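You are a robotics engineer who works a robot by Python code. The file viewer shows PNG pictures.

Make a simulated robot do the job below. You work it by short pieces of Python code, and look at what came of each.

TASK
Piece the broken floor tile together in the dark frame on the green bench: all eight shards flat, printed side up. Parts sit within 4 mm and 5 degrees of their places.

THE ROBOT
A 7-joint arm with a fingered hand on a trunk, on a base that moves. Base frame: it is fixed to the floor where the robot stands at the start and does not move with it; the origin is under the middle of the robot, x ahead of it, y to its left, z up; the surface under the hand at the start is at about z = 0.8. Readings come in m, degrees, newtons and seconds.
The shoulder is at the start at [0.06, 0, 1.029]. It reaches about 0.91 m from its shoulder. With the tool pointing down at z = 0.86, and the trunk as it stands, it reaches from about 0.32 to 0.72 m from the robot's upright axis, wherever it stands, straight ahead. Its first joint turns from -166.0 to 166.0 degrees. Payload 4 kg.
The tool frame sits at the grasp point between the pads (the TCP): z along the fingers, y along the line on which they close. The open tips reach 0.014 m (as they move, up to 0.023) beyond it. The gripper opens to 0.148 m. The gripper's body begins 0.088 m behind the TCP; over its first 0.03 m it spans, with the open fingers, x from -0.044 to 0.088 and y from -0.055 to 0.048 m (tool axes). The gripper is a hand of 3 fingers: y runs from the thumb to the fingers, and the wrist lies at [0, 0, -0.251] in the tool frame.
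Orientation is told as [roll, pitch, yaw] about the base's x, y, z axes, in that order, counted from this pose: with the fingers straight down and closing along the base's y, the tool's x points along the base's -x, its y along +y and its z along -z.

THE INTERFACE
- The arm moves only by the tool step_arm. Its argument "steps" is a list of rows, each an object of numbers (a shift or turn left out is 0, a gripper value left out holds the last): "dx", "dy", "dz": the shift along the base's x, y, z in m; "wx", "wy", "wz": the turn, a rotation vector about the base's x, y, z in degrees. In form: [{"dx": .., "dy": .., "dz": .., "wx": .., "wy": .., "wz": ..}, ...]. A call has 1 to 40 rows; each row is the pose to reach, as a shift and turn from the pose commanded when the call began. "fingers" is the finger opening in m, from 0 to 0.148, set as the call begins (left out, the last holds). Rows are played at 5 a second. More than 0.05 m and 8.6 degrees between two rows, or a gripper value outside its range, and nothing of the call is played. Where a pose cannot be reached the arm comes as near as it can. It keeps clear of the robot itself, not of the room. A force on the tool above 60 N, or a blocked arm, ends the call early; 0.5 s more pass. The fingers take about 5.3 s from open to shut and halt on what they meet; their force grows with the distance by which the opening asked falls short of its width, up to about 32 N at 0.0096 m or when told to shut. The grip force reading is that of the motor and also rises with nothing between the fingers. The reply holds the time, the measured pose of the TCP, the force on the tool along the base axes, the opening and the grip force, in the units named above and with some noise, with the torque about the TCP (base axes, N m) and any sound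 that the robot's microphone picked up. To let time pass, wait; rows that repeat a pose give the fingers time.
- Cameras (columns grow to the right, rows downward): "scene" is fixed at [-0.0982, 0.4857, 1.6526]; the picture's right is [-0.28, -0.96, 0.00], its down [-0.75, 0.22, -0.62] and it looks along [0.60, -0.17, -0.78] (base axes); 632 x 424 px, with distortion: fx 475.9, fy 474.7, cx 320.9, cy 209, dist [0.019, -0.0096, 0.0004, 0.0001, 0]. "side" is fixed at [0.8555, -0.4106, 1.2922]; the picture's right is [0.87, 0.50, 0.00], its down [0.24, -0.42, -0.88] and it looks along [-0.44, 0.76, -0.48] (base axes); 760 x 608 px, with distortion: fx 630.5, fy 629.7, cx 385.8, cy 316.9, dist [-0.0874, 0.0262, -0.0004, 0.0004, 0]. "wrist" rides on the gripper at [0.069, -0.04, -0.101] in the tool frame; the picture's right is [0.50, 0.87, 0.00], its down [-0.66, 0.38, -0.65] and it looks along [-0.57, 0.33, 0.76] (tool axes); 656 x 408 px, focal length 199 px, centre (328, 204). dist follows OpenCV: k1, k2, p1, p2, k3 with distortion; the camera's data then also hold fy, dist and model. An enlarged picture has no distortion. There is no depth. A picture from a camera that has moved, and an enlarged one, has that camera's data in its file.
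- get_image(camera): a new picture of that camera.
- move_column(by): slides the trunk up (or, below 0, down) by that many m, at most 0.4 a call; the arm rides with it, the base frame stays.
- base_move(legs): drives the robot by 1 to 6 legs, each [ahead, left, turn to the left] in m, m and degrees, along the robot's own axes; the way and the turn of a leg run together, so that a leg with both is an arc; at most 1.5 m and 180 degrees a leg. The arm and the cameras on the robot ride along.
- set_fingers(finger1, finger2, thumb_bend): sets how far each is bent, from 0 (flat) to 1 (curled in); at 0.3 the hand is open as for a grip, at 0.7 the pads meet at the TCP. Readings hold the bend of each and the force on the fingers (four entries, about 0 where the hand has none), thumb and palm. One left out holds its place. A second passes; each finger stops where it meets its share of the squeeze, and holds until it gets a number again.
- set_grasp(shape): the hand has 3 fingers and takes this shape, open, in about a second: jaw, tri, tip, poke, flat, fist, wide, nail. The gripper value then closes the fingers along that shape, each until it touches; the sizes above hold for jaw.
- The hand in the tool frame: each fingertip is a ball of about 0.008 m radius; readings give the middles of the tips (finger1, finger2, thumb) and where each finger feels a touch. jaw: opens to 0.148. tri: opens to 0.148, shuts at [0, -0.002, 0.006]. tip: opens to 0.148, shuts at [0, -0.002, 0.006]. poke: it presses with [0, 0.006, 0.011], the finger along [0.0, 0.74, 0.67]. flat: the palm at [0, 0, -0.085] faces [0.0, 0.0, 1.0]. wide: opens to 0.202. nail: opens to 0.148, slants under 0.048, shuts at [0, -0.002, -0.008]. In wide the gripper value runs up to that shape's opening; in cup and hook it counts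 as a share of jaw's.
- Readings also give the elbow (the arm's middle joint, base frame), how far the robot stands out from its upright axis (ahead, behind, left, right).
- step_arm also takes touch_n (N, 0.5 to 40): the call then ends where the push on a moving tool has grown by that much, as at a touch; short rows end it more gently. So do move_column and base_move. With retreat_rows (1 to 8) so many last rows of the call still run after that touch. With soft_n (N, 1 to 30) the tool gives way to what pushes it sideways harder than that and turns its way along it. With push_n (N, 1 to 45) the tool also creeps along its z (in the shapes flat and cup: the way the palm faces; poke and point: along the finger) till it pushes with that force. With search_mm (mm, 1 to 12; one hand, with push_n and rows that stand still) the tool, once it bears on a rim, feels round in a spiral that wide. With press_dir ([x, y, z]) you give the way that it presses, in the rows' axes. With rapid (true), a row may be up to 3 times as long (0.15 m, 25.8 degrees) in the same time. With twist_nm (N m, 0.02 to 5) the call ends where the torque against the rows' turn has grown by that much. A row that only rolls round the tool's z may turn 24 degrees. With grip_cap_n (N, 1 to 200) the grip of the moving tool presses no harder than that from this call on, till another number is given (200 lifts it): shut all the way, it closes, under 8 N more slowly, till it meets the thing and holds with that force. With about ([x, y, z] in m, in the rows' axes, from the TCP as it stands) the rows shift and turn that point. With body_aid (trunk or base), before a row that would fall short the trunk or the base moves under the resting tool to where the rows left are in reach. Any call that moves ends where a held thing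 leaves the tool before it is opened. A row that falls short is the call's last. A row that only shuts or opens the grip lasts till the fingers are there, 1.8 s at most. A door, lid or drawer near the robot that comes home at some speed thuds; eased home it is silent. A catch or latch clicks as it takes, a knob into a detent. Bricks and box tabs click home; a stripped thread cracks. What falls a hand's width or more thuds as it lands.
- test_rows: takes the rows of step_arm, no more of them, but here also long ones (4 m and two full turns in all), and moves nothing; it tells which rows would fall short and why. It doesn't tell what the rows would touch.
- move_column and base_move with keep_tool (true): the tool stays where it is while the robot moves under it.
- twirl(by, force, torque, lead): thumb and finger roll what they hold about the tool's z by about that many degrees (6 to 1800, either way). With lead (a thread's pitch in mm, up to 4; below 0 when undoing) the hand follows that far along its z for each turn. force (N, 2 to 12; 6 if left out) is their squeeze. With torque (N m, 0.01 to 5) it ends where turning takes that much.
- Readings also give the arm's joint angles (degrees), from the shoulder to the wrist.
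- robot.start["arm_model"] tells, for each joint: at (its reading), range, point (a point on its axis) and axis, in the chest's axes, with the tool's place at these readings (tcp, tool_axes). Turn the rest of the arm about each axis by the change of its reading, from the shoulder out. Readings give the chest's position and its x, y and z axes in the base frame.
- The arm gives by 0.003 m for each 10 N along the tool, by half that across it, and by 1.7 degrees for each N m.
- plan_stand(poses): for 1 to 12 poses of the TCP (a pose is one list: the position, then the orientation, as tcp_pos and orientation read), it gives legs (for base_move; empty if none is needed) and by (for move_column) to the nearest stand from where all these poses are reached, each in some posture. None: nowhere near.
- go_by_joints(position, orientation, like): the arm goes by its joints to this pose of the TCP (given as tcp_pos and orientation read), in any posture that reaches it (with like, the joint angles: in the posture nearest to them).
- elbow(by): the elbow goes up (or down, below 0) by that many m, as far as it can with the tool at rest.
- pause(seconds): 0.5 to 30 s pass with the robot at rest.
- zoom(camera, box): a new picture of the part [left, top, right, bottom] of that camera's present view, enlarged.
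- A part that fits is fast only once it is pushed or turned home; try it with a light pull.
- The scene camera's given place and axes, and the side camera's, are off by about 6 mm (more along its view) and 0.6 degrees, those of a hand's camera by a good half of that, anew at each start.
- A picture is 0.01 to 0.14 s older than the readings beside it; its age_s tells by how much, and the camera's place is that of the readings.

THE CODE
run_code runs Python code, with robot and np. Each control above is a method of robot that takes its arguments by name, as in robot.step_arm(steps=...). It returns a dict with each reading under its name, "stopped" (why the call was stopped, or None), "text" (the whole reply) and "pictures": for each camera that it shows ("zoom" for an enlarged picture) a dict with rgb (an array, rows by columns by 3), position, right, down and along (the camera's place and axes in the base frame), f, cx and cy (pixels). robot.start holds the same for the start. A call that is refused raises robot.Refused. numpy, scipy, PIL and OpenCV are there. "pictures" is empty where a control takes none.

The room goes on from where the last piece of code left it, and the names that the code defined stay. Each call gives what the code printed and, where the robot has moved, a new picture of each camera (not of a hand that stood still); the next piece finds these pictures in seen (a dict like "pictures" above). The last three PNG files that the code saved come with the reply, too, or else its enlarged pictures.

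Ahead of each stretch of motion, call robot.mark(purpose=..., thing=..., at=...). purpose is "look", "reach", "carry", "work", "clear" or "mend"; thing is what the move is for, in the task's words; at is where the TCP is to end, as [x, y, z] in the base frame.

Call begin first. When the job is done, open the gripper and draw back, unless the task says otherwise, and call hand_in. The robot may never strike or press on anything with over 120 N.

Request:
begin()

```text
The code runs in /workdir/runs/start0.
t: 0.0
tcp_pos: [0.349, 0.1886, 1.119]
orientation: [0.0, 0.0, 0.0]
contact_force: [-1.2, -0.1, -0.5]
wrist_torque: [0.01, -0.02, -0.01]
finger_gap: 0.148
gripper_force: 0.0
shape: jaw
bend: [0.3, 0.3, 0.3]
finger forces: [0.0, 0.1, 0.0, 0.0, 0.0, 0.1]
fingertips: [[0.071, 0.041, 0.0065], [-0.0714, 0.041, 0.0061], [-0.0007, -0.0831, 0.0061]]
joint angles: [-27.8, -3.0, 5.0, 99.0, 0.3, 84.0, -57.2]
elbow: [0.0729, 0.0117, 1.3698]
trunk travel left (down, up): [-0.464, 0.126]
robot x, y, heading: [0.001, 0.0001, -0.1]
stands out: [0.431, 0.285, 0.342, 0.261]
chest position: [0.0004, 0.0003, 1.0274]
chest axes: [[1.0, 0.0, 0.0], [0.0, 1.0, -0.0001], [0.0, 0.0001, 1.0]]
at 0 s; pictures: scene, wrist, side
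```

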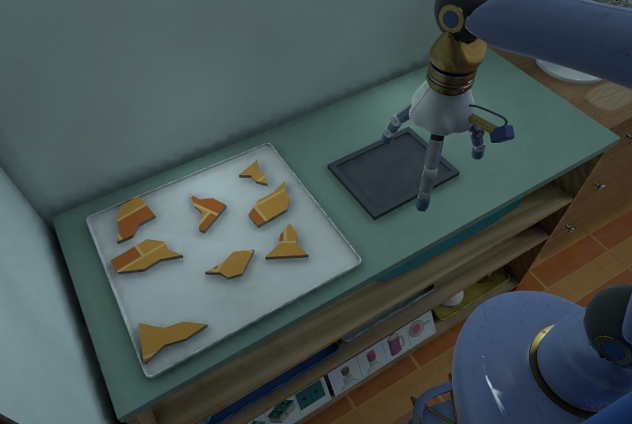

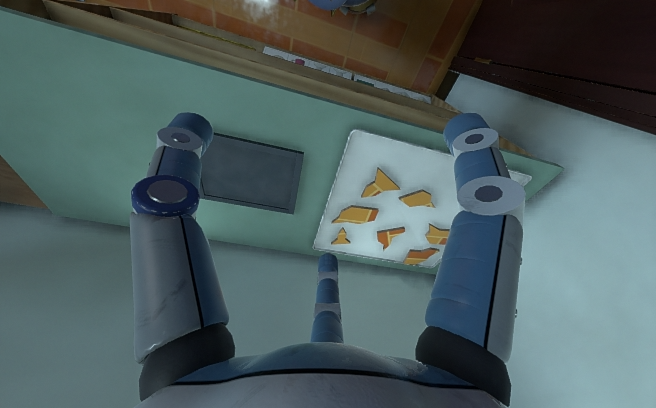

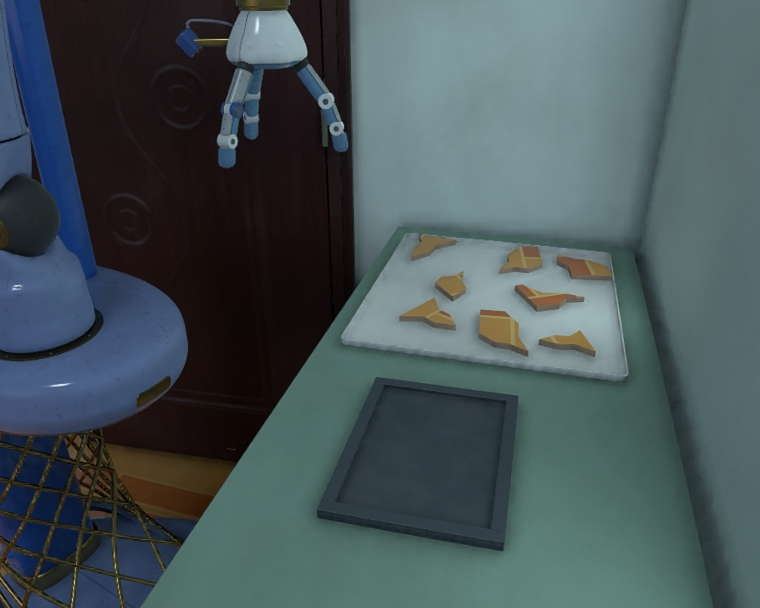

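```python
import numpy as np, cv2, os
from PIL import Image
print(robot.start.keys())
print(robot.start['arm_model'])
for k,p in robot.start['pictures'].items():
    print(k,{a:(b if a!='rgb' else b.shape) for a,b in p.items()})
z1=robot.zoom(camera='scene',box=[80,130,380,390])
z2=robot.zoom(camera='side',box=[380,210,640,390])
z3=robot.zoom(camera='side',box=[300,360,540,560])
for z in (z1,z2,z3):
    p=z['pictures']['zoom']; print({a:(b if a!='rgb' else b.shape) for a,b in p.items()})
print(z1['text'])
print(os.getcwd(), os.listdir('.'))
```

```text
dict_keys(['stopped', 'text', 't', 'tcp_pos', 'orientation', 'contact_force', 'wrist_torque', 'finger_gap', 'gripper_force', 'shape', 'bend', 'finger forces', 'fingertips', 'joint angles', 'elbow', 'trunk travel left (down, up)', 'robot x, y, heading', 'stands out', 'chest position', 'chest axes', 'pictures', 'arm_model'])
{'at': [-27.81, -3.01, 5.01, 98.97, 0.26, 84.02, -57.21], 'range': [[-164.0, 164.0], [-84.0, 118.0], [-147.0, 147.0], [2.0, 147.0], [-164.0, 164.0], [-115.0, 115.0], [-172.0, 172.0]], 'point': [[0.06, -0.0001, -0.1617], [0.06, -0.0001, 0.0002], [0.0553, -0.0026, 0.101], [0.075, 0.0114, 0.3382], [0.1646, 0.0693, 0.3638], [0.3485, 0.1877, 0.3409], [0.3485, 0.1877, 0.2709]], 'axis': [[0.0, 0.0001, -1.0], [-0.4665, 0.8845, 0.0001], [-0.0465, -0.0246, 0.9986], [-0.5418, 0.8405, -0.0045], [0.8362, 0.5385, -0.1039], [-0.5414, 0.8407, -0.0001], [0.0002, 0.0001, -1.0]], 'slides': [False, False, False, False, False, False, False], 'tcp': [0.3486, 0.1877, 0.0903], 'tool_axes': [[-1.0, 0.0002, -0.0002], [0.0002, 1.0, 0.0001], [0.0002, 0.0001, -1.0]]}
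scene {'position': array([-0.0982,  0.4857,  1.6526]), 'right': array([-0.2761, -0.9611,  0.    ]), 'down': array([-0.7517,  0.2159, -0.6232]), 'along': array([ 0.599 , -0.172 , -0.7821]), 'f': 475.9, 'cx': 320.9, 'cy': 209.0, 'fy': 474.7, 'dist': array([ 0.019 , -0.0096,  0.0004,  0.0001,  0.    ]), 'model': 'radial', 'age_s': 0.053, 'rgb': (424, 632, 3)}
wrist {'position': array([0.2803, 0.1472, 1.2203]), 'right': array([-5.004e-01,  8.658e-01,  7.000e-04]), 'down': array([0.6557, 0.3785, 0.6533]), 'along': array([ 0.5653,  0.3274, -0.7571]), 'f': 198.7, 'cx': 328.0, 'cy': 204.0, 'age_s': 0.048, 'rgb': (408, 656, 3)}
side {'position': array([ 0.8555, -0.4106,  1.2922]), 'right': array([0.8681, 0.4964, 0.    ]), 'down': array([ 0.2376, -0.4155, -0.878 ]), 'along': array([-0.4358,  0.7622, -0.4787]), 'f': 630.5, 'cx': 385.8, 'cy': 316.9, 'fy': 629.7, 'dist': array([-0.0874,  0.0262, -0.0004,  0.0004,  0.    ]), 'model': 'radial', 'age_s': 0.048, 'rgb': (608, 760, 3)}
{'position': array([-0.0982,  0.4857,  1.6526]), 'right': array([-0.2761, -0.9611,  0.    ]), 'down': array([-0.7517,  0.2159, -0.6232]), 'along': array([ 0.599 , -0.172 , -0.7821]), 'f': 771.2, 'cx': 462.4, 'cy': 128.2, 'age_s': 0.053, 'rgb': (421, 632, 3)}
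{'position': array([ 0.8555, -0.4106,  1.2922]), 'right': array([0.8681, 0.4964, 0.    ]), 'down': array([ 0.2376, -0.4155, -0.878 ]), 'along': array([-0.4358,  0.7622, -0.4787]), 'f': 1814.6, 'cx': 16.7, 'cy': 352.7, 'age_s': 0.048, 'rgb': (607, 760, 3)}
{'position': array([ 0.8555, -0.4106,  1.2922]), 'right': array([0.8681, 0.4964, 0.    ]), 'down': array([ 0.2376, -0.4155, -0.878 ]), 'along': array([-0.4358,  0.7622, -0.4787]), 'f': 1868.6, 'cx': 276.5, 'cy': -128.1, 'age_s': 0.048, 'rgb': (607, 760, 3)}
1.62 times; it has an f, cx and cy of its own
/workdir/runs/start0 ['now.json', '.link', '.new', '.mark', '.shown', 'printed.txt', 'pics']
at 0 s; pictures: 002_zoom.png, 003_zoom.png, 004_zoom.png
```

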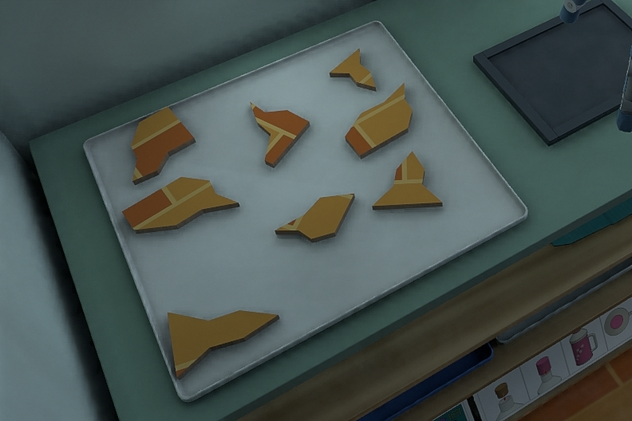

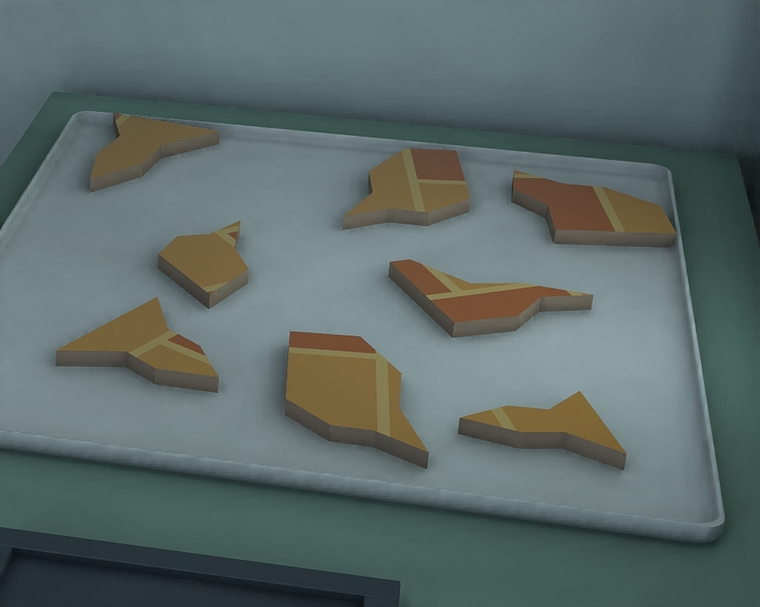

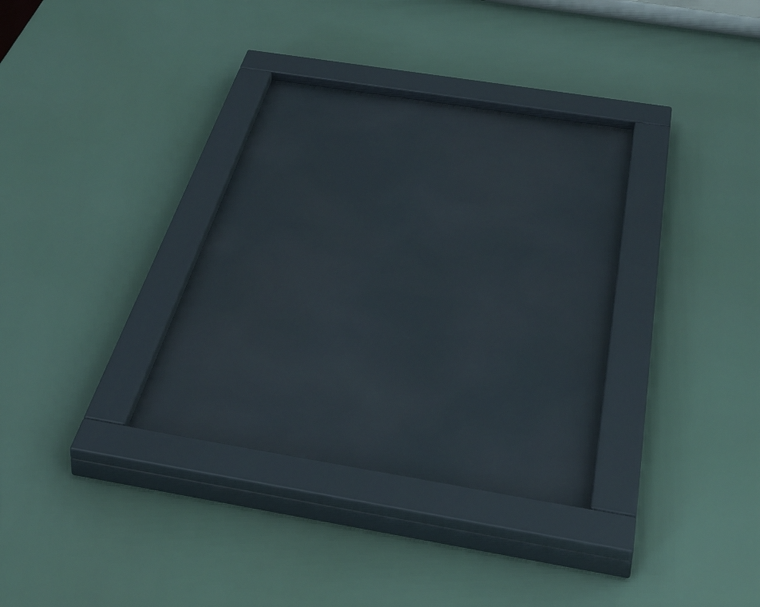

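```python
def cam_of(p): return {k:v for k,v in p.items() if k!='rgb'}
def zoom(cam,cx,cy,n=6,avg=1):
    W,H={'scene':(632,424),'side':(760,608),'wrist':(656,408)}[cam]
    w,h=W/n,H/n
    l=min(max(cx-w/2,0),W-w); t=min(max(cy-h/2,0),H-h)
    box=[int(round(l)),int(round(t)),int(round(l+w)),int(round(t+h))]
    ps=[robot.zoom(camera=cam,box=box)['pictures']['zoom'] for _ in range(avg)]
    p=dict(ps[0]); p['rgb']=np.mean([q['rgb'] for q in ps],0).round().astype(np.uint8); p['cam']=cam
    return p
scpx={'A':(170,340),'B':(146,256),'C':(134,218),'D':(231,264),'E':(208,213),'F':(288,243),'G':(270,204),'H':(254,173)}
sdpx={'A':(432,247),'B':(521,260),'C':(585,268),'D':(451,286),'E':(548,298),'F':(428,314),'G':(502,332),'H':(567,344)}
Z={}
for k in scpx:
    Z[k,'scene']=zoom('scene',*scpx[k],avg=2)
    Z[k,'side']=zoom('side',*sdpx[k],avg=2)
def save(name,img): Image.fromarray(img).save(name)
def bright(im,g=1.7): return np.clip(im.astype(float)*g,0,255).astype(np.uint8)
for k in Z: print(k,Z[k]['rgb'].shape,Z[k]['f'],Z[k]['cx'],Z[k]['cy'])
for k in Z: save(f'z_{k[0]}_{k[1]}.png',bright(Z[k]['rgb']))
```

```text
('A', 'scene') (421, 632, 3) 2850.9 1216.5 -573.3
('A', 'side') (607, 760, 3) 3721.1 105.8 718.1
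('B', 'scene') (421, 632, 3) 2853.1 1361.2 -71.0
('B', 'side') (607, 760, 3) 3705.2 -420.9 641.4
('C', 'scene') (421, 632, 3) 2857.5 1434.7 156.5
('C', 'side') (607, 760, 3) 3683.2 -797.7 593.7
('D', 'scene') (421, 632, 3) 2842.1 852.0 -118.4
('D', 'side') (607, 760, 3) 3727.5 -7.3 487.0
('E', 'scene') (421, 632, 3) 2844.2 989.6 186.7
('E', 'side') (607, 760, 3) 3705.2 -581.3 415.7
('F', 'scene') (421, 632, 3) 2837.7 511.8 7.3
('F', 'side') (607, 760, 3) 3734.0 129.4 320.5
('G', 'scene') (421, 632, 3) 2839.9 619.2 240.5
('G', 'side') (607, 760, 3) 3714.7 -309.1 213.2
('H', 'scene') (421, 632, 3) 2839.9 714.6 425.9
('H', 'side') (607, 760, 3) 3695.7 -693.0 141.8
at 0 s; pictures: z_G_side.png, z_H_scene.png, z_H_side.png
```

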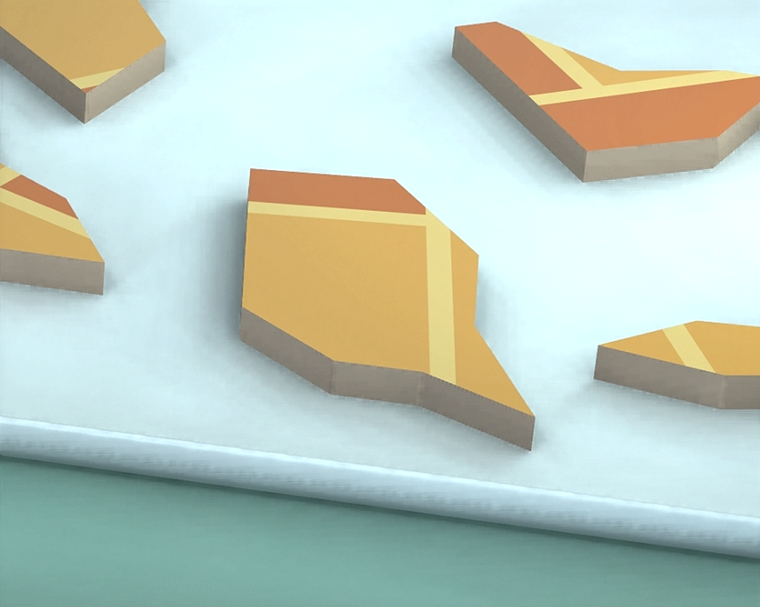

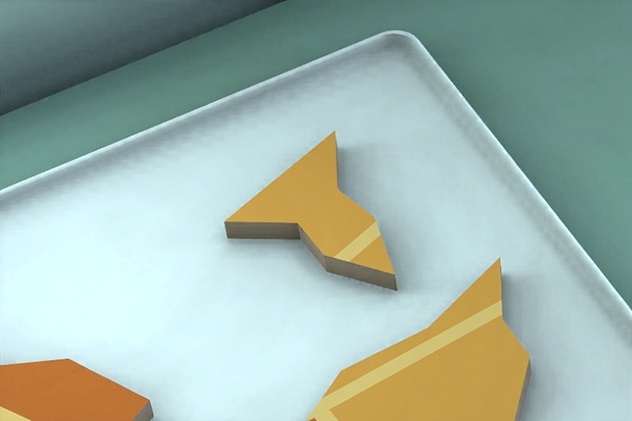

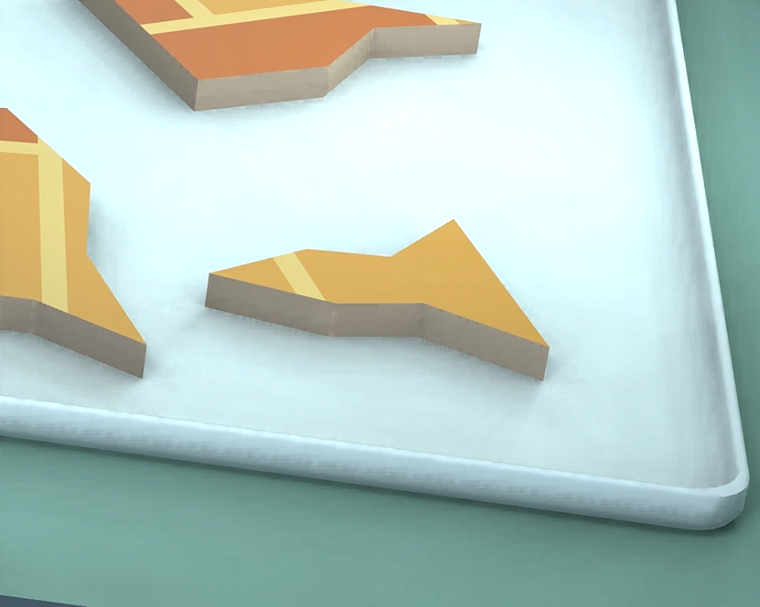

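```python
from scipy import ndimage as ndi
from scipy.optimize import least_squares
from scipy.spatial.transform import Rotation as Rot
def satmap(rgb):
    f=rgb.astype(float); return (f[...,0]-f[...,2])/(f[...,0]+f[...,2]+8)
def topmask(p,thr=0.17):
    s=ndi.gaussian_filter(satmap(p['rgb']),0.7)
    m=(s>thr)&(ndi.gaussian_filter(p['rgb'][...,0].astype(float),0.7)>55)
    return m
out={'scene':[],'side':[]}
POL={}
for (k,c),p in Z.items():
    m=topmask(p)
    lab,n=ndi.label(m)
    H,W=m.shape
    best=None
    for i in range(1,n+1):
        a=(lab==i).sum()
        if a<3000: continue
        cy,cx=ndi.center_of_mass(lab==i); d=np.hypot(cx-W/2,cy-H/2)
        if best is None or d<best[0]: best=(d,i)
    mm=ndi.binary_fill_holes(lab==best[1]).astype(np.uint8)
    cnt=max(cv2.findContours(mm,cv2.RETR_EXTERNAL,cv2.CHAIN_APPROX_NONE)[0],key=len)
    ap=cv2.approxPolyDP(cnt,2.5,True)[:,0,:]
    POL[k,c]=ap
    im=bright(p['rgb'],1.6).copy()
    cv2.polylines(im,[ap],True,(255,0,0),1)
    for i,q in enumerate(ap): cv2.putText(im,str(i),tuple(int(v) for v in q),0,0.5,(0,0,255),1)
    cv2.putText(im,k,(10,30),0,1,(255,0,0),2)
    out[c].append(im)
    print(k,c,ap.tolist())
save('m1.png',np.vstack([np.hstack(out['scene'][i:i+2]) for i in (0,2,4,6)]))
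save('m2.png',np.vstack([np.hstack(out['side'][i:i+2]) for i in (0,2)]))
save('m3.png',np.vstack([np.hstack(out['side'][i:i+2]) for i in (4,6)]))
```

```text
A scene [[533, 117], [390, 101], [274, 138], [127, 109], [160, 346], [283, 237], [406, 202]]
A side [[258, 360], [362, 329], [404, 291], [514, 264], [336, 234], [314, 252], [316, 274], [270, 311]]
B scene [[529, 205], [450, 173], [424, 123], [321, 109], [101, 238], [146, 304], [165, 304], [301, 288], [397, 229]]
B side [[475, 230], [408, 226], [363, 230], [299, 271], [305, 313], [251, 360], [337, 346], [420, 354], [502, 326]]
C scene [[341, 77], [236, 137], [206, 220], [228, 268], [213, 352], [301, 314], [343, 244], [438, 192]]
C side [[212, 225], [210, 258], [278, 291], [298, 343], [539, 350], [505, 294], [395, 258], [311, 251]]
D scene [[451, 123], [329, 137], [266, 203], [162, 259], [248, 259], [294, 290], [377, 267], [382, 263]]
D side [[467, 315], [438, 268], [450, 217], [389, 244], [323, 248], [286, 283], [388, 366]]
E scene [[206, 91], [234, 166], [281, 209], [260, 304], [289, 318], [422, 161], [343, 120], [261, 128]]
E side [[183, 230], [311, 353], [440, 340], [489, 301], [586, 297], [456, 275], [343, 274], [221, 225]]
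F scene [[435, 279], [363, 214], [371, 158], [325, 93], [269, 158], [257, 220], [181, 294]]
F side [[542, 369], [504, 305], [438, 269], [418, 207], [214, 314], [354, 317], [415, 352]]
G scene [[403, 74], [332, 143], [246, 185], [187, 269], [189, 276], [241, 338], [418, 238], [433, 170], [406, 133]]
G side [[251, 170], [243, 307], [333, 360], [422, 371], [532, 415], [474, 327], [477, 255], [400, 185], [390, 179]]
H scene [[226, 220], [294, 223], [323, 255], [393, 274], [374, 218], [337, 188], [334, 133]]
H side [[546, 345], [453, 220], [391, 257], [307, 249], [213, 273], [334, 303], [424, 303]]
at 0 s; pictures: m1.png, m2.png, m3.png
```

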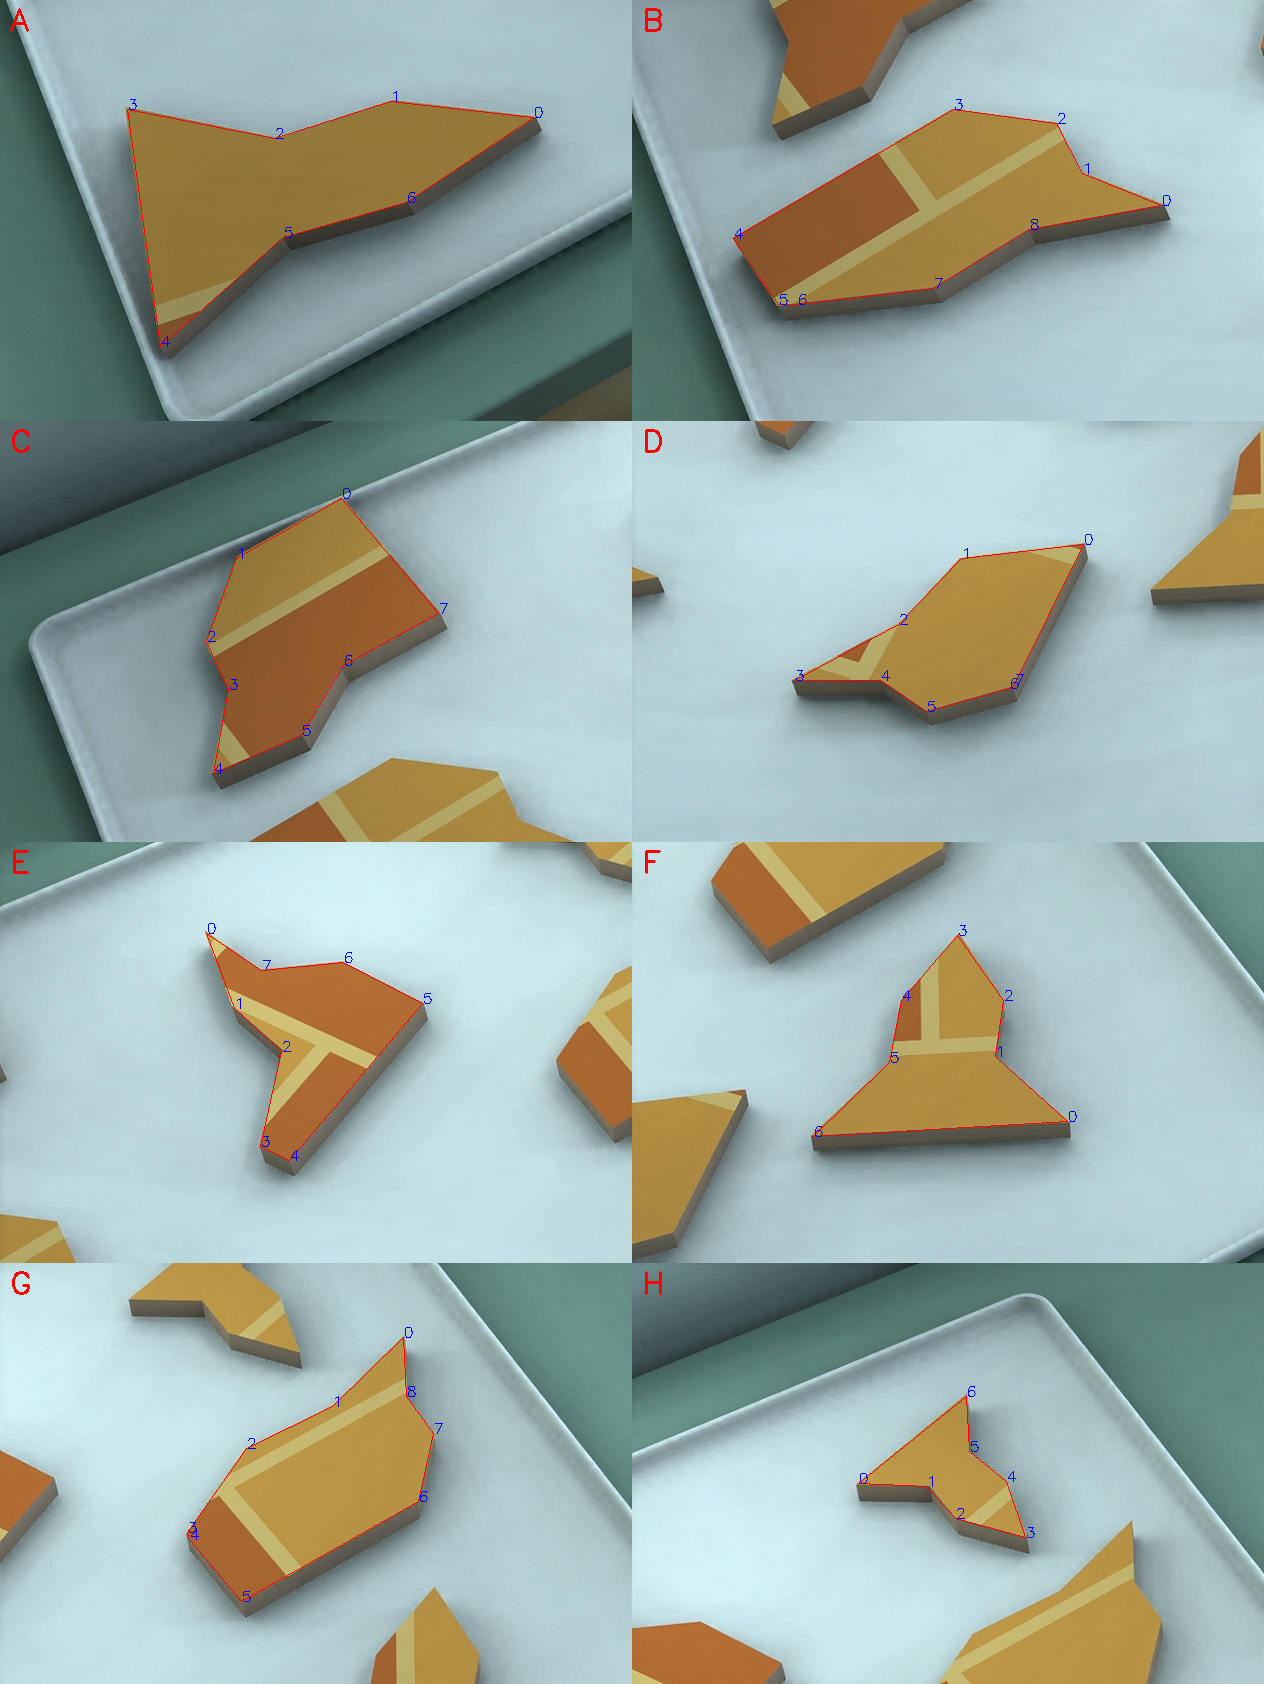

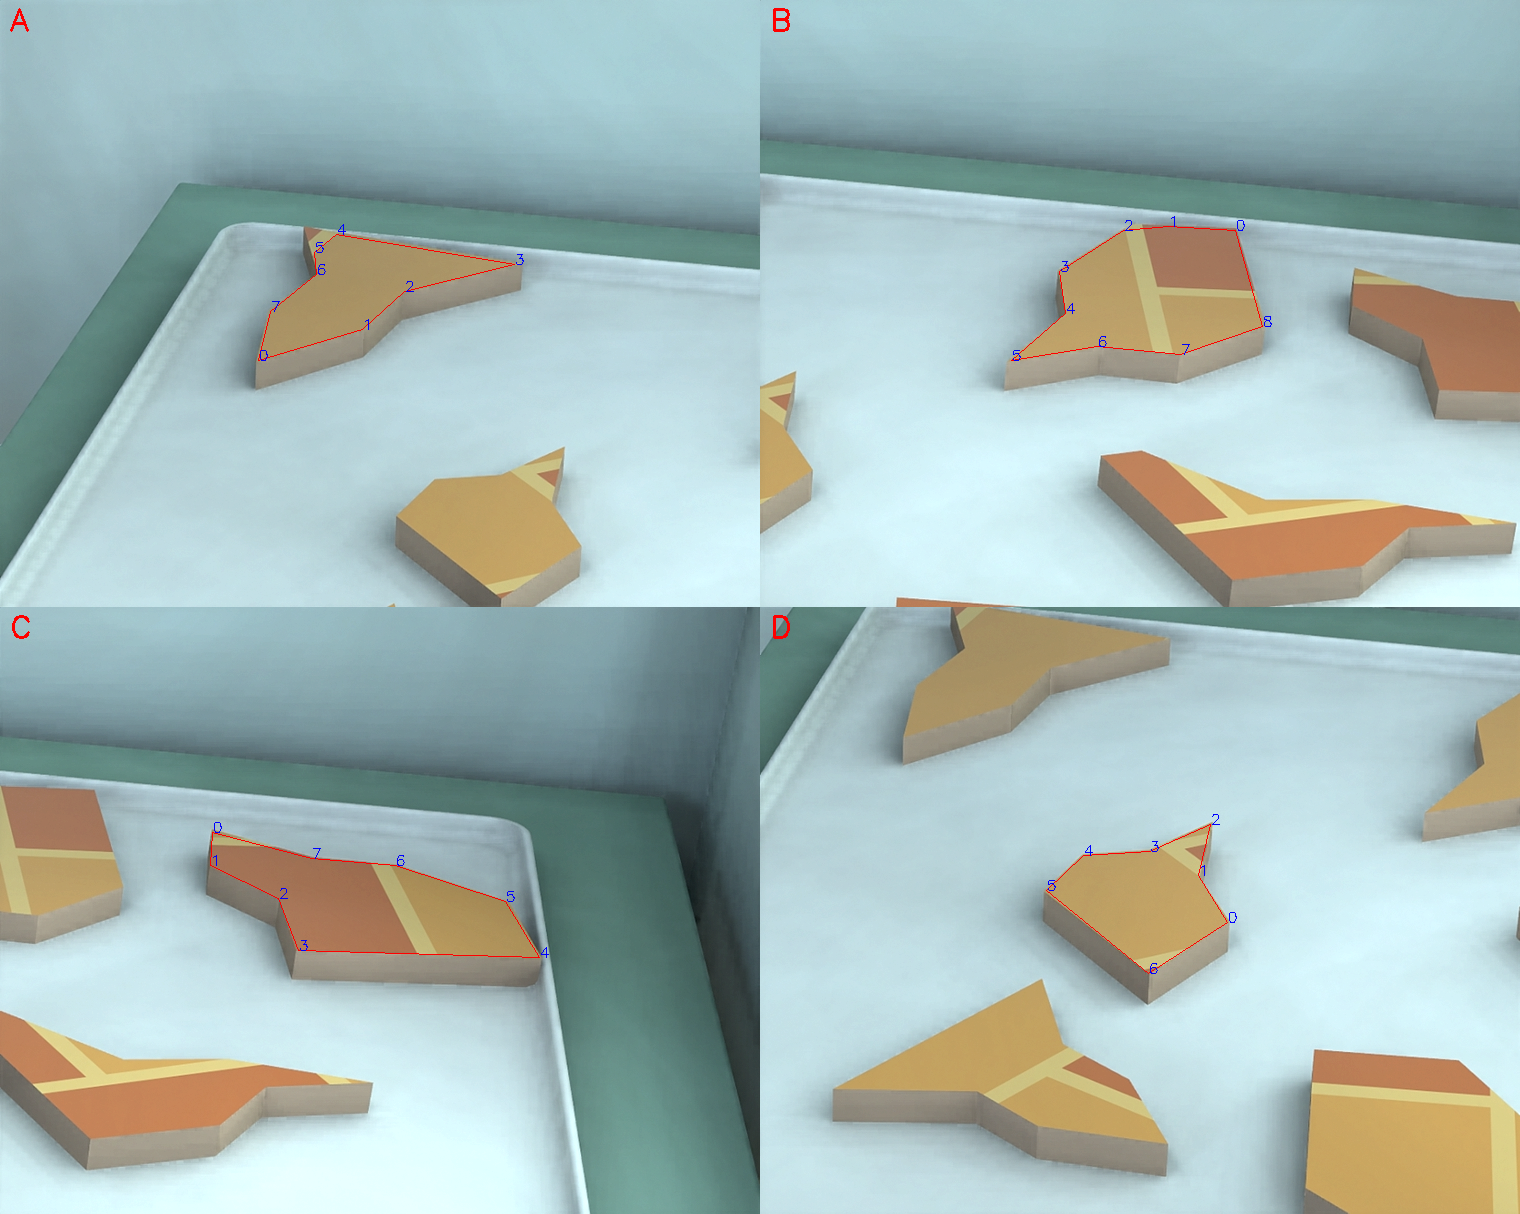

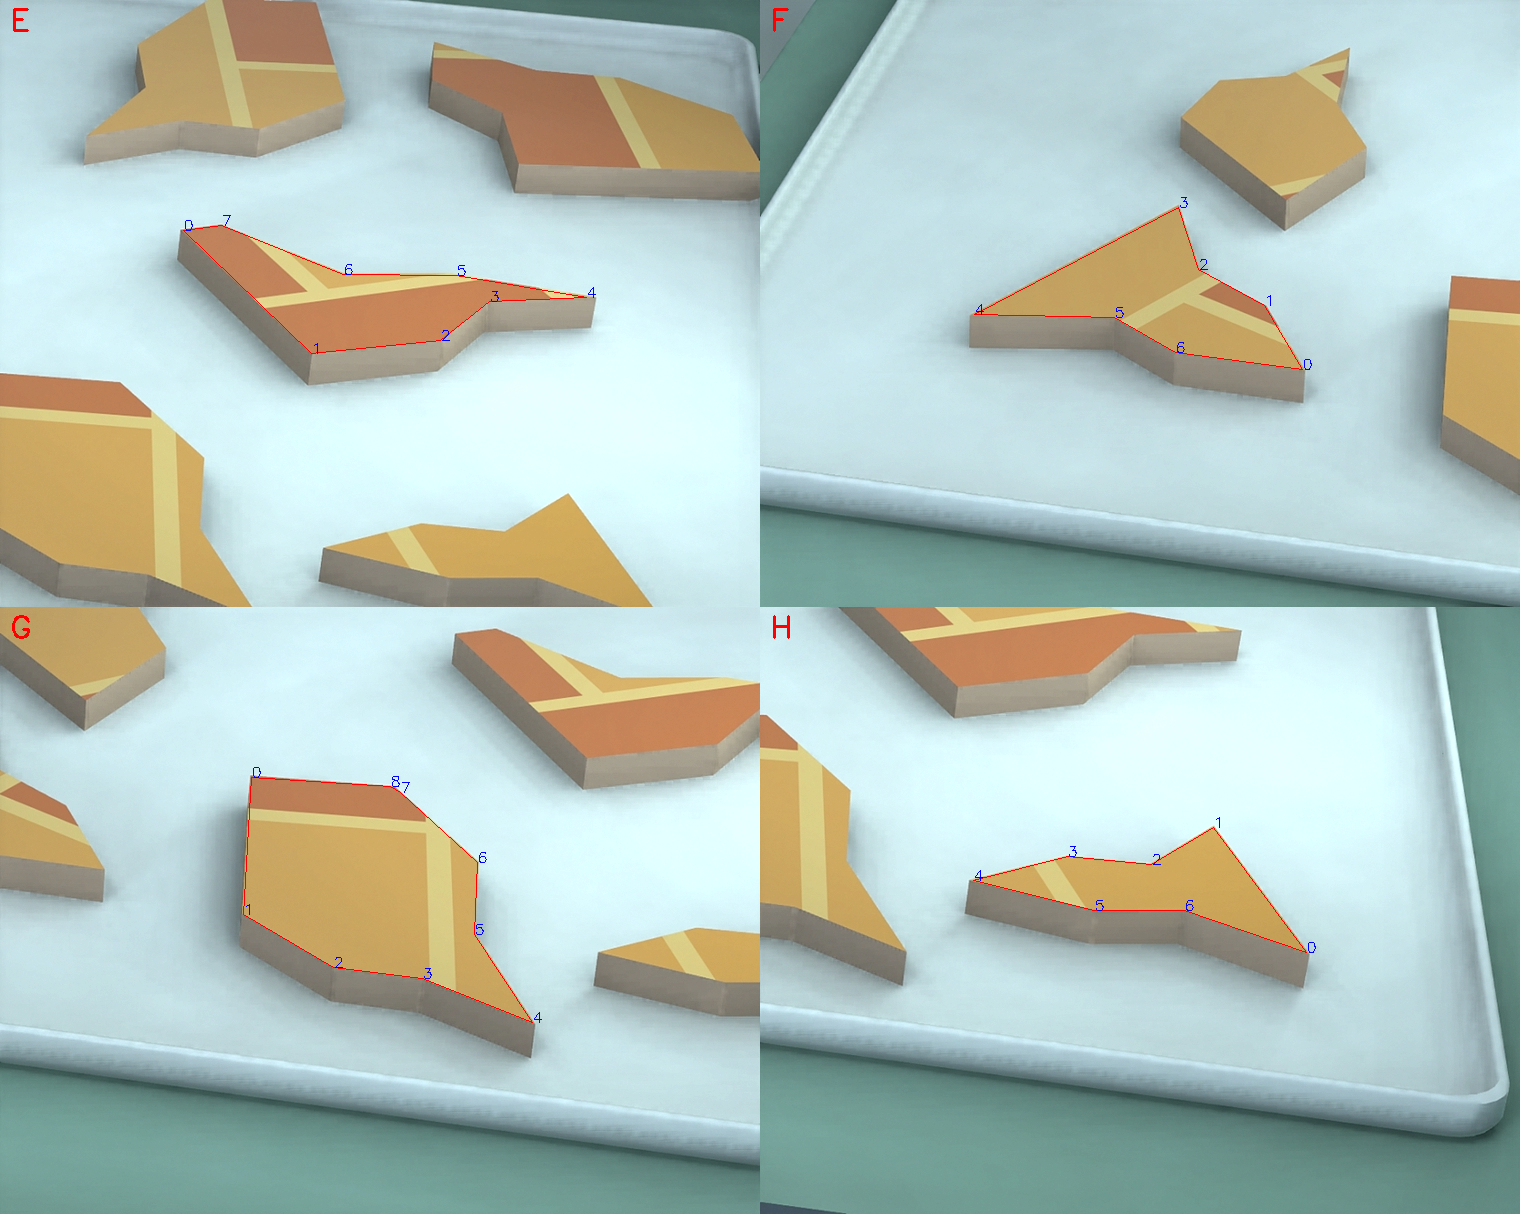

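```python
V0={
'A':([[535,117],[390,101],[274,138],[126,107],[160,348],[283,237],[406,202]],[[257,361],[362,329],[404,291],[522,263],[304,227],[316,274],[270,311]]),
'B':([[531,205],[450,173],[424,123],[321,109],[100,238],[146,306],[301,288],[397,229]],[[247,361],[337,346],[420,354],[503,326],[475,229],[372,223],[299,270],[305,313]]),
'C':([[341,76],[236,137],[206,220],[228,268],[212,353],[301,314],[343,244],[439,192]],[[541,351],[505,294],[395,257],[311,249],[212,222],[210,258],[278,291],[297,343]]),
'D':([[453,122],[329,137],[266,203],[160,259],[248,259],[294,290],[380,267]],[[388,366],[468,315],[438,268],[451,216],[389,244],[323,248],[285,283]]),
'E':([[205,90],[234,166],[281,209],[260,304],[289,319],[423,161],[343,120],[261,128]],[[596,297],[456,275],[343,274],[221,225],[181,230],[311,353],[440,340],[489,301]]),
'F':([[437,279],[363,214],[371,158],[325,92],[269,158],[257,220],[179,294]],[[210,315],[354,317],[415,352],[544,370],[505,305],[438,269],[418,206]]),
'G':([[404,73],[332,143],[246,185],[186,272],[241,339],[418,238],[433,170],[406,133]],[[534,416],[474,327],[478,255],[394,179],[250,169],[243,307],[333,360],[422,371]]),
'H':([[224,221],[296,223],[323,255],[394,275],[374,218],[337,188],[335,131]],[[453,219],[391,257],[307,249],[210,273],[334,303],[424,303],[548,346]])}
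def fit_edge(rgb,a,b,rng=3.0,trim=0.12):
    f=rgb.astype(float)
    a=np.array(a,float);b=np.array(b,float);d=b-a;L=np.linalg.norm(d);d/=L;n=np.array([-d[1],d[0]])
    ts=np.linspace(trim,1-trim,max(8,int(L*0.7)))
    offs=np.arange(-rng-2,rng+2.01,0.125)
    P=a[None,None]+ts[:,None,None]*L*d+offs[None,:,None]*n
    prof=np.stack([ndi.map_coordinates(f[...,c],[P[...,1],P[...,0]],order=1,mode='nearest') for c in range(3)],-1)
    g=np.linalg.norm(ndi.gaussian_filter1d(prof,5,axis=1,order=1),axis=-1)
    os_=np.arange(-rng,rng+.01,0.125)
    oa,ob=np.meshgrid(os_,os_,indexing='ij')
    o=oa[...,None]*(1-ts)+ob[...,None]*ts
    idx=np.round((o-offs[0])/0.125).astype(int)
    sc=g[np.arange(len(ts))[None,None],idx].mean(-1)
    i,j=np.unravel_index(sc.argmax(),sc.shape)
    return a+os_[i]*n,b+os_[j]*n,sc.max()
def isect(l1,l2):
    h=lambda l:np.cross([*l[0],1],[*l[1],1])
    x=np.cross(h(l1),h(l2));return x[:2]/x[2]
def refine_poly(rgb,V,rng=3.0):
    n=len(V);ls=[fit_edge(rgb,V[i],V[(i+1)%n],rng) for i in range(n)]
    return np.array([isect(ls[i-1],ls[i]) for i in range(n)])
VP={}
for k in V0:
    for c,v in zip(('scene','side'),V0[k]):
        VP[k,c]=refine_poly(Z[k,c]['rgb'],v)
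        print(k,c,np.round(np.abs(VP[k,c]-v).max(),1))
def ray(p,uv):
    uv=np.atleast_2d(np.array(uv,float))
    d=p['along'][None]+((uv[:,0]-p['cx'])/p['f'])[:,None]*p['right']+((uv[:,1]-p['cy'])/p.get('fy',p['f']))[:,None]*p['down']
    return d/np.linalg.norm(d,axis=1,keepdims=True)
def tri(ps,uvs):
    A=np.zeros((3,3));b=np.zeros(3);Ms=[]
    for p,uv in zip(ps,uvs):
        d=ray(p,uv)[0];M=np.eye(3)-np.outer(d,d);A+=M;b+=M@p['position'];Ms.append(M)
    X=np.linalg.solve(A,b)
    return X,max(np.linalg.norm(M@(X-p['position'])) for M,p in zip(Ms,ps))
for k in V0:
    r=[tri([Z[k,'scene'],Z[k,'side']],[a,b]) for a,b in zip(VP[k,'scene'],VP[k,'side'])]
    print(k,np.round(np.mean([x[0] for x in r],0),4),np.round([x[0][2] for x in r],4),np.round([x[1]*1000 for x in r],1))
Z['fr','scene']=zoom('scene',393,172,n=4.2,avg=3)
Z['fr','side']=zoom('side',418,462,n=3.3,avg=3)
Z['hand','scene']=zoom('scene',445,150,n=3,avg=2)
Z['hand','side']=zoom('side',270,90,n=3.4,avg=2)
up=lambda im,s=2:cv2.resize(im,None,fx=s,fy=s,interpolation=cv2.INTER_CUBIC)
save('a.png',up(bright(Z['fr','scene']['rgb'],2.5)))
save('b.png',up(bright(Z['hand','scene']['rgb'],1.8)))
save('c.png',up(bright(Z['hand','side']['rgb'],1.8)))
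```

```text
A scene 3.4
A side 1.6
B scene 2.3
B side 5.0
C scene 3.1
C side 3.5
D scene 3.4
D side 4.0
E scene 2.9
E side 7.4
F scene 1.6
F side 1.7
G scene 2.5
G side 2.2
H scene 2.3
H side 1.6
A [0.3386 0.6558 0.8115] [0.8119 0.8117 0.8115 0.8112 0.8112 0.8115 0.8115] [2.4 2.1 2.3 2.  2.4 2.3 2.3]
B [0.5268 0.681  0.8119] [0.8122 0.8121 0.8121 0.812  0.8114 0.8114 0.8117 0.812 ] [1.5 1.3 1.2 1.1 1.2 1.4 1.4 1.4]
C [0.633  0.7167 0.8121] [0.8124 0.8121 0.8118 0.8119 0.8118 0.8124 0.812  0.8124] [0.5 0.6 0.8 0.8 1.  0.8 0.9 0.8]
D [0.4566 0.5246 0.8127] [0.8131 0.8129 0.813  0.8125 0.8125 0.8125 0.8127] [1.9 1.8 1.8 2.3 1.9 2.1 2.1]
E [0.6203 0.5565 0.8131] [0.813  0.8132 0.813  0.8128 0.8128 0.8135 0.8133 0.8132] [0.7 0.6 1.  1.1 1.2 1.  0.8 0.8]
F [0.4806 0.3947 0.8138] [0.8139 0.8138 0.814  0.814  0.8139 0.8136 0.8133] [2.5 2.2 2.1 1.8 1.9 2.  2. ]
G [0.5982 0.4001 0.8143] [0.8151 0.8146 0.814  0.8138 0.8137 0.8143 0.8145 0.8147] [1.1 1.3 1.2 1.3 1.5 1.6 1.5 1.3]
H [0.6916 0.4214 0.8146] [0.8142 0.8144 0.8144 0.8145 0.8146 0.8146 0.8152] [0.6 0.7 0.7 1.  0.8 0.5 0.4]
at 0 s; pictures: a.png, b.png, c.png
```

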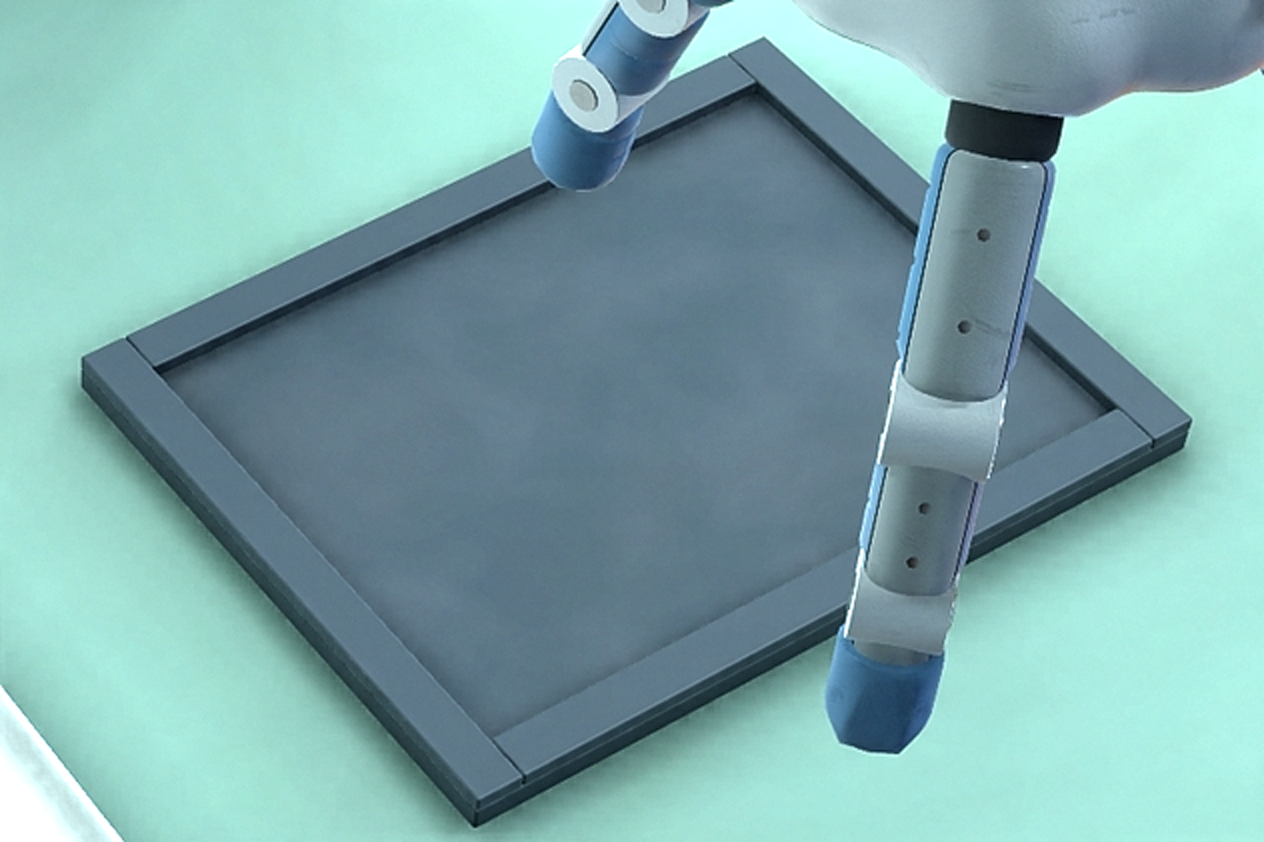

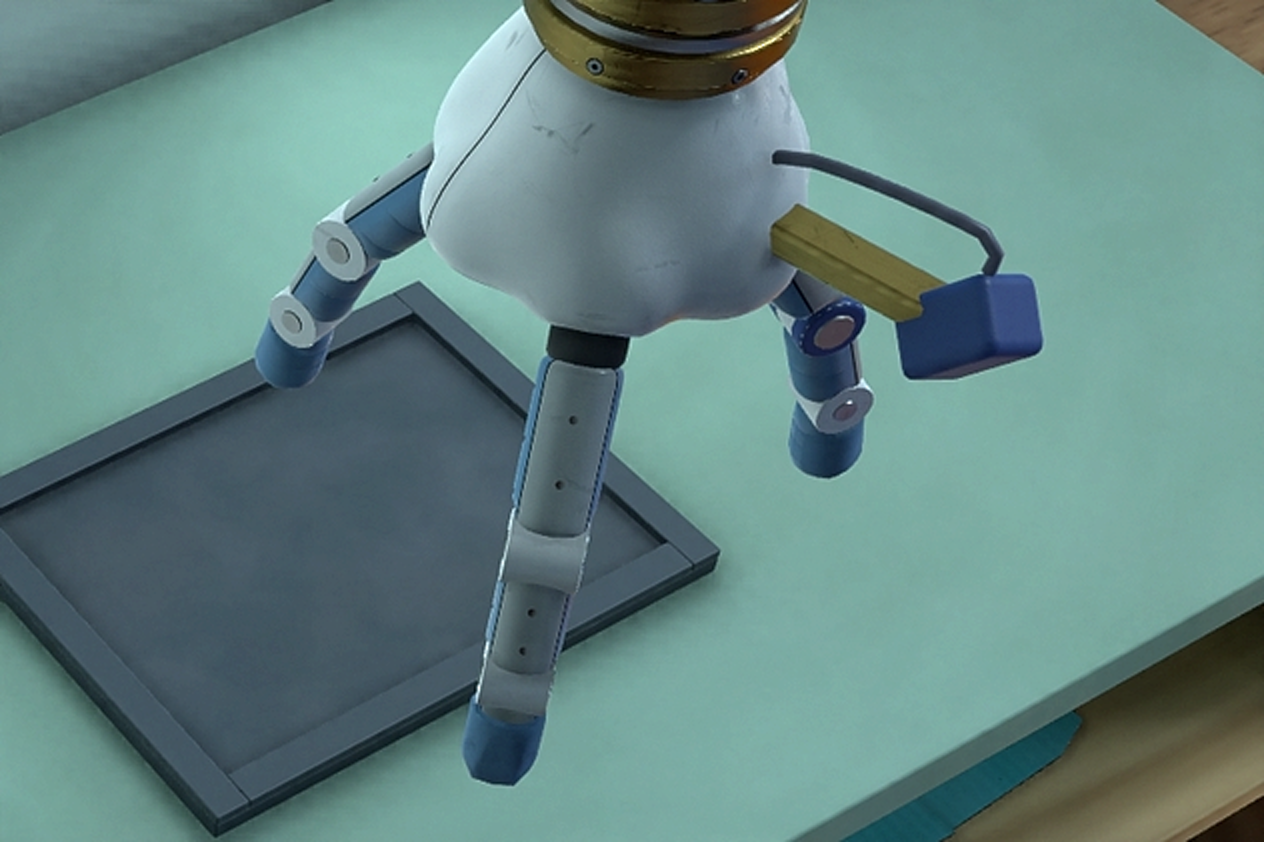

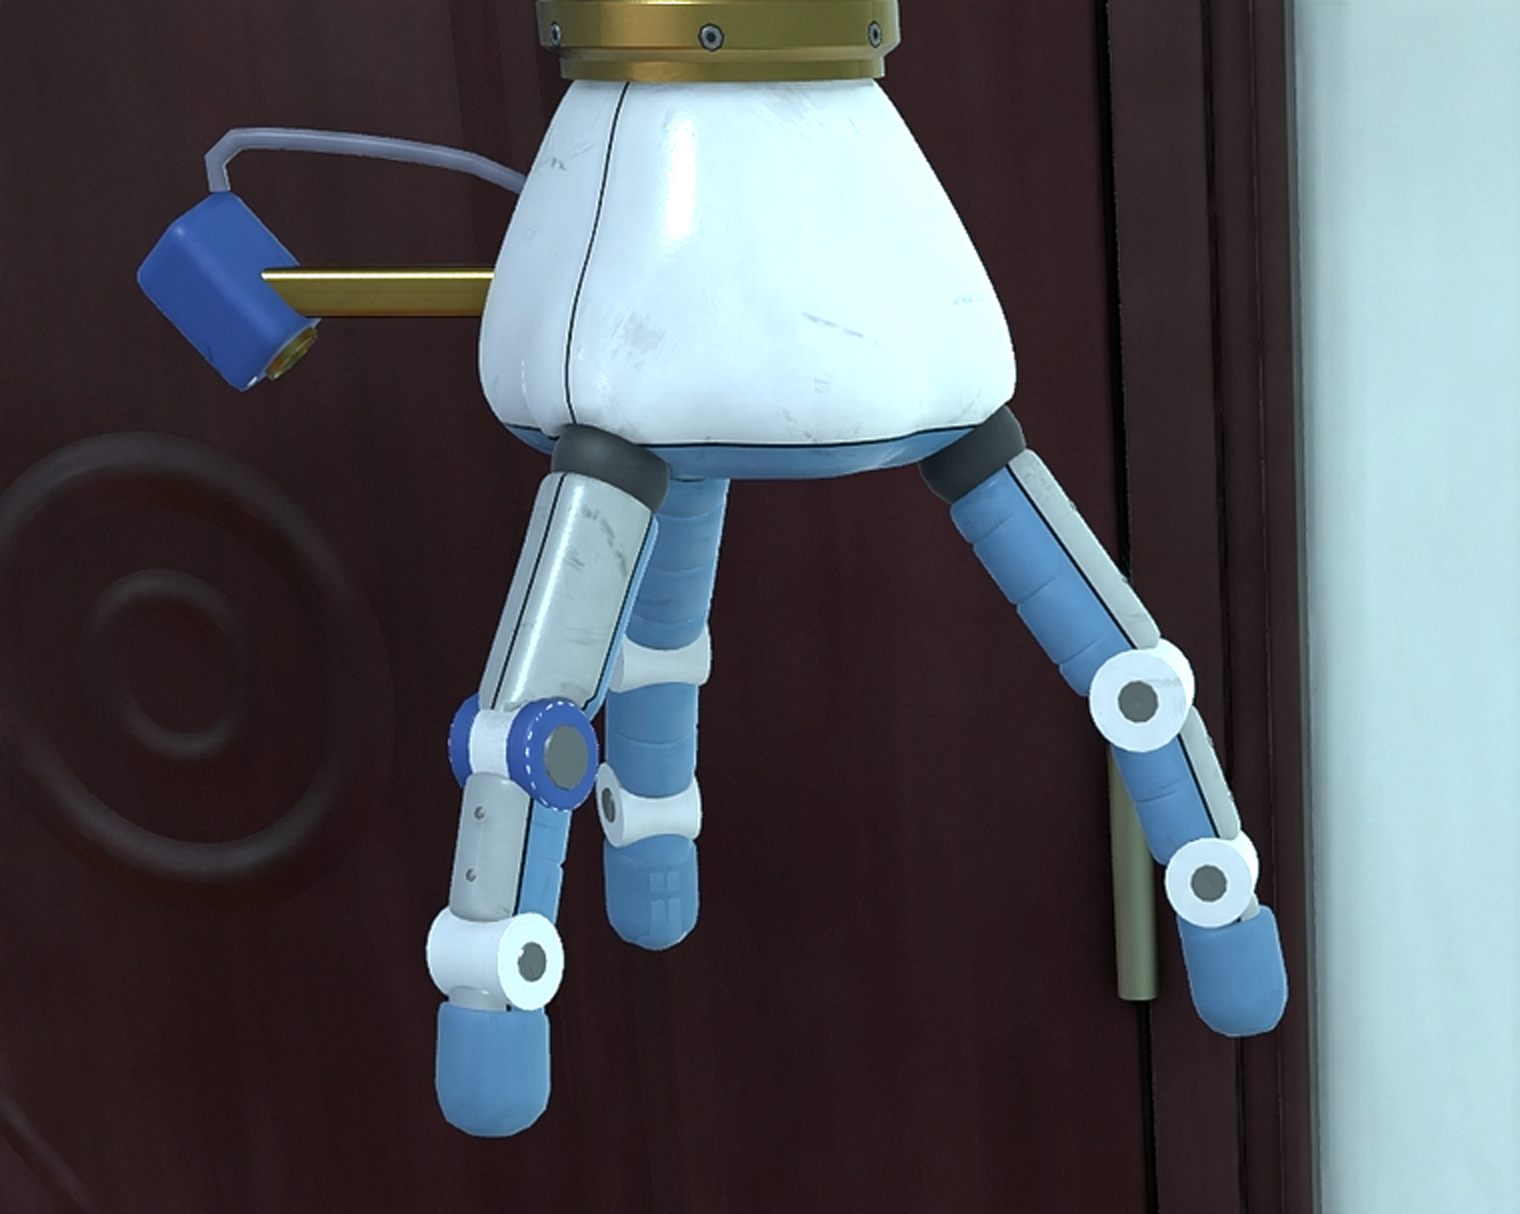

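```python
save('a.png',up(bright(Z['fr','side']['rgb'],2.5)))
Z['w0a','wrist']=zoom('wrist',385,215,n=4,avg=3)
Z['w0b','wrist']=zoom('wrist',250,175,n=4,avg=3)
save('b.png',up(bright(Z['w0a','wrist']['rgb'],1.5)))
save('c.png',up(bright(Z['w0b','wrist']['rgb'],2)))
print(cam_of(Z['w0a','wrist']),cam_of(Z['w0b','wrist']))
r=robot.get_image(camera='wrist'); print(r.keys(), r['text'])
```

```text
{'position': array([0.2803, 0.1472, 1.2203]), 'right': array([-5.004e-01,  8.658e-01,  7.000e-04]), 'down': array([0.6557, 0.3785, 0.6533]), 'along': array([ 0.5653,  0.3274, -0.7571]), 'f': 794.6, 'cx': 100.0, 'cy': 160.0, 'age_s': 0.048, 'cam': 'wrist'} {'position': array([0.2803, 0.1472, 1.2203]), 'right': array([-5.004e-01,  8.658e-01,  7.000e-04]), 'down': array([0.6557, 0.3785, 0.6533]), 'along': array([ 0.5653,  0.3274, -0.7571]), 'f': 794.6, 'cx': 640.0, 'cy': 320.0, 'age_s': 0.048, 'cam': 'wrist'}
dict_keys(['stopped', 'text', 'taken', 'pictures']) taken
at 0 s; pictures: a.png, b.png, c.png
```

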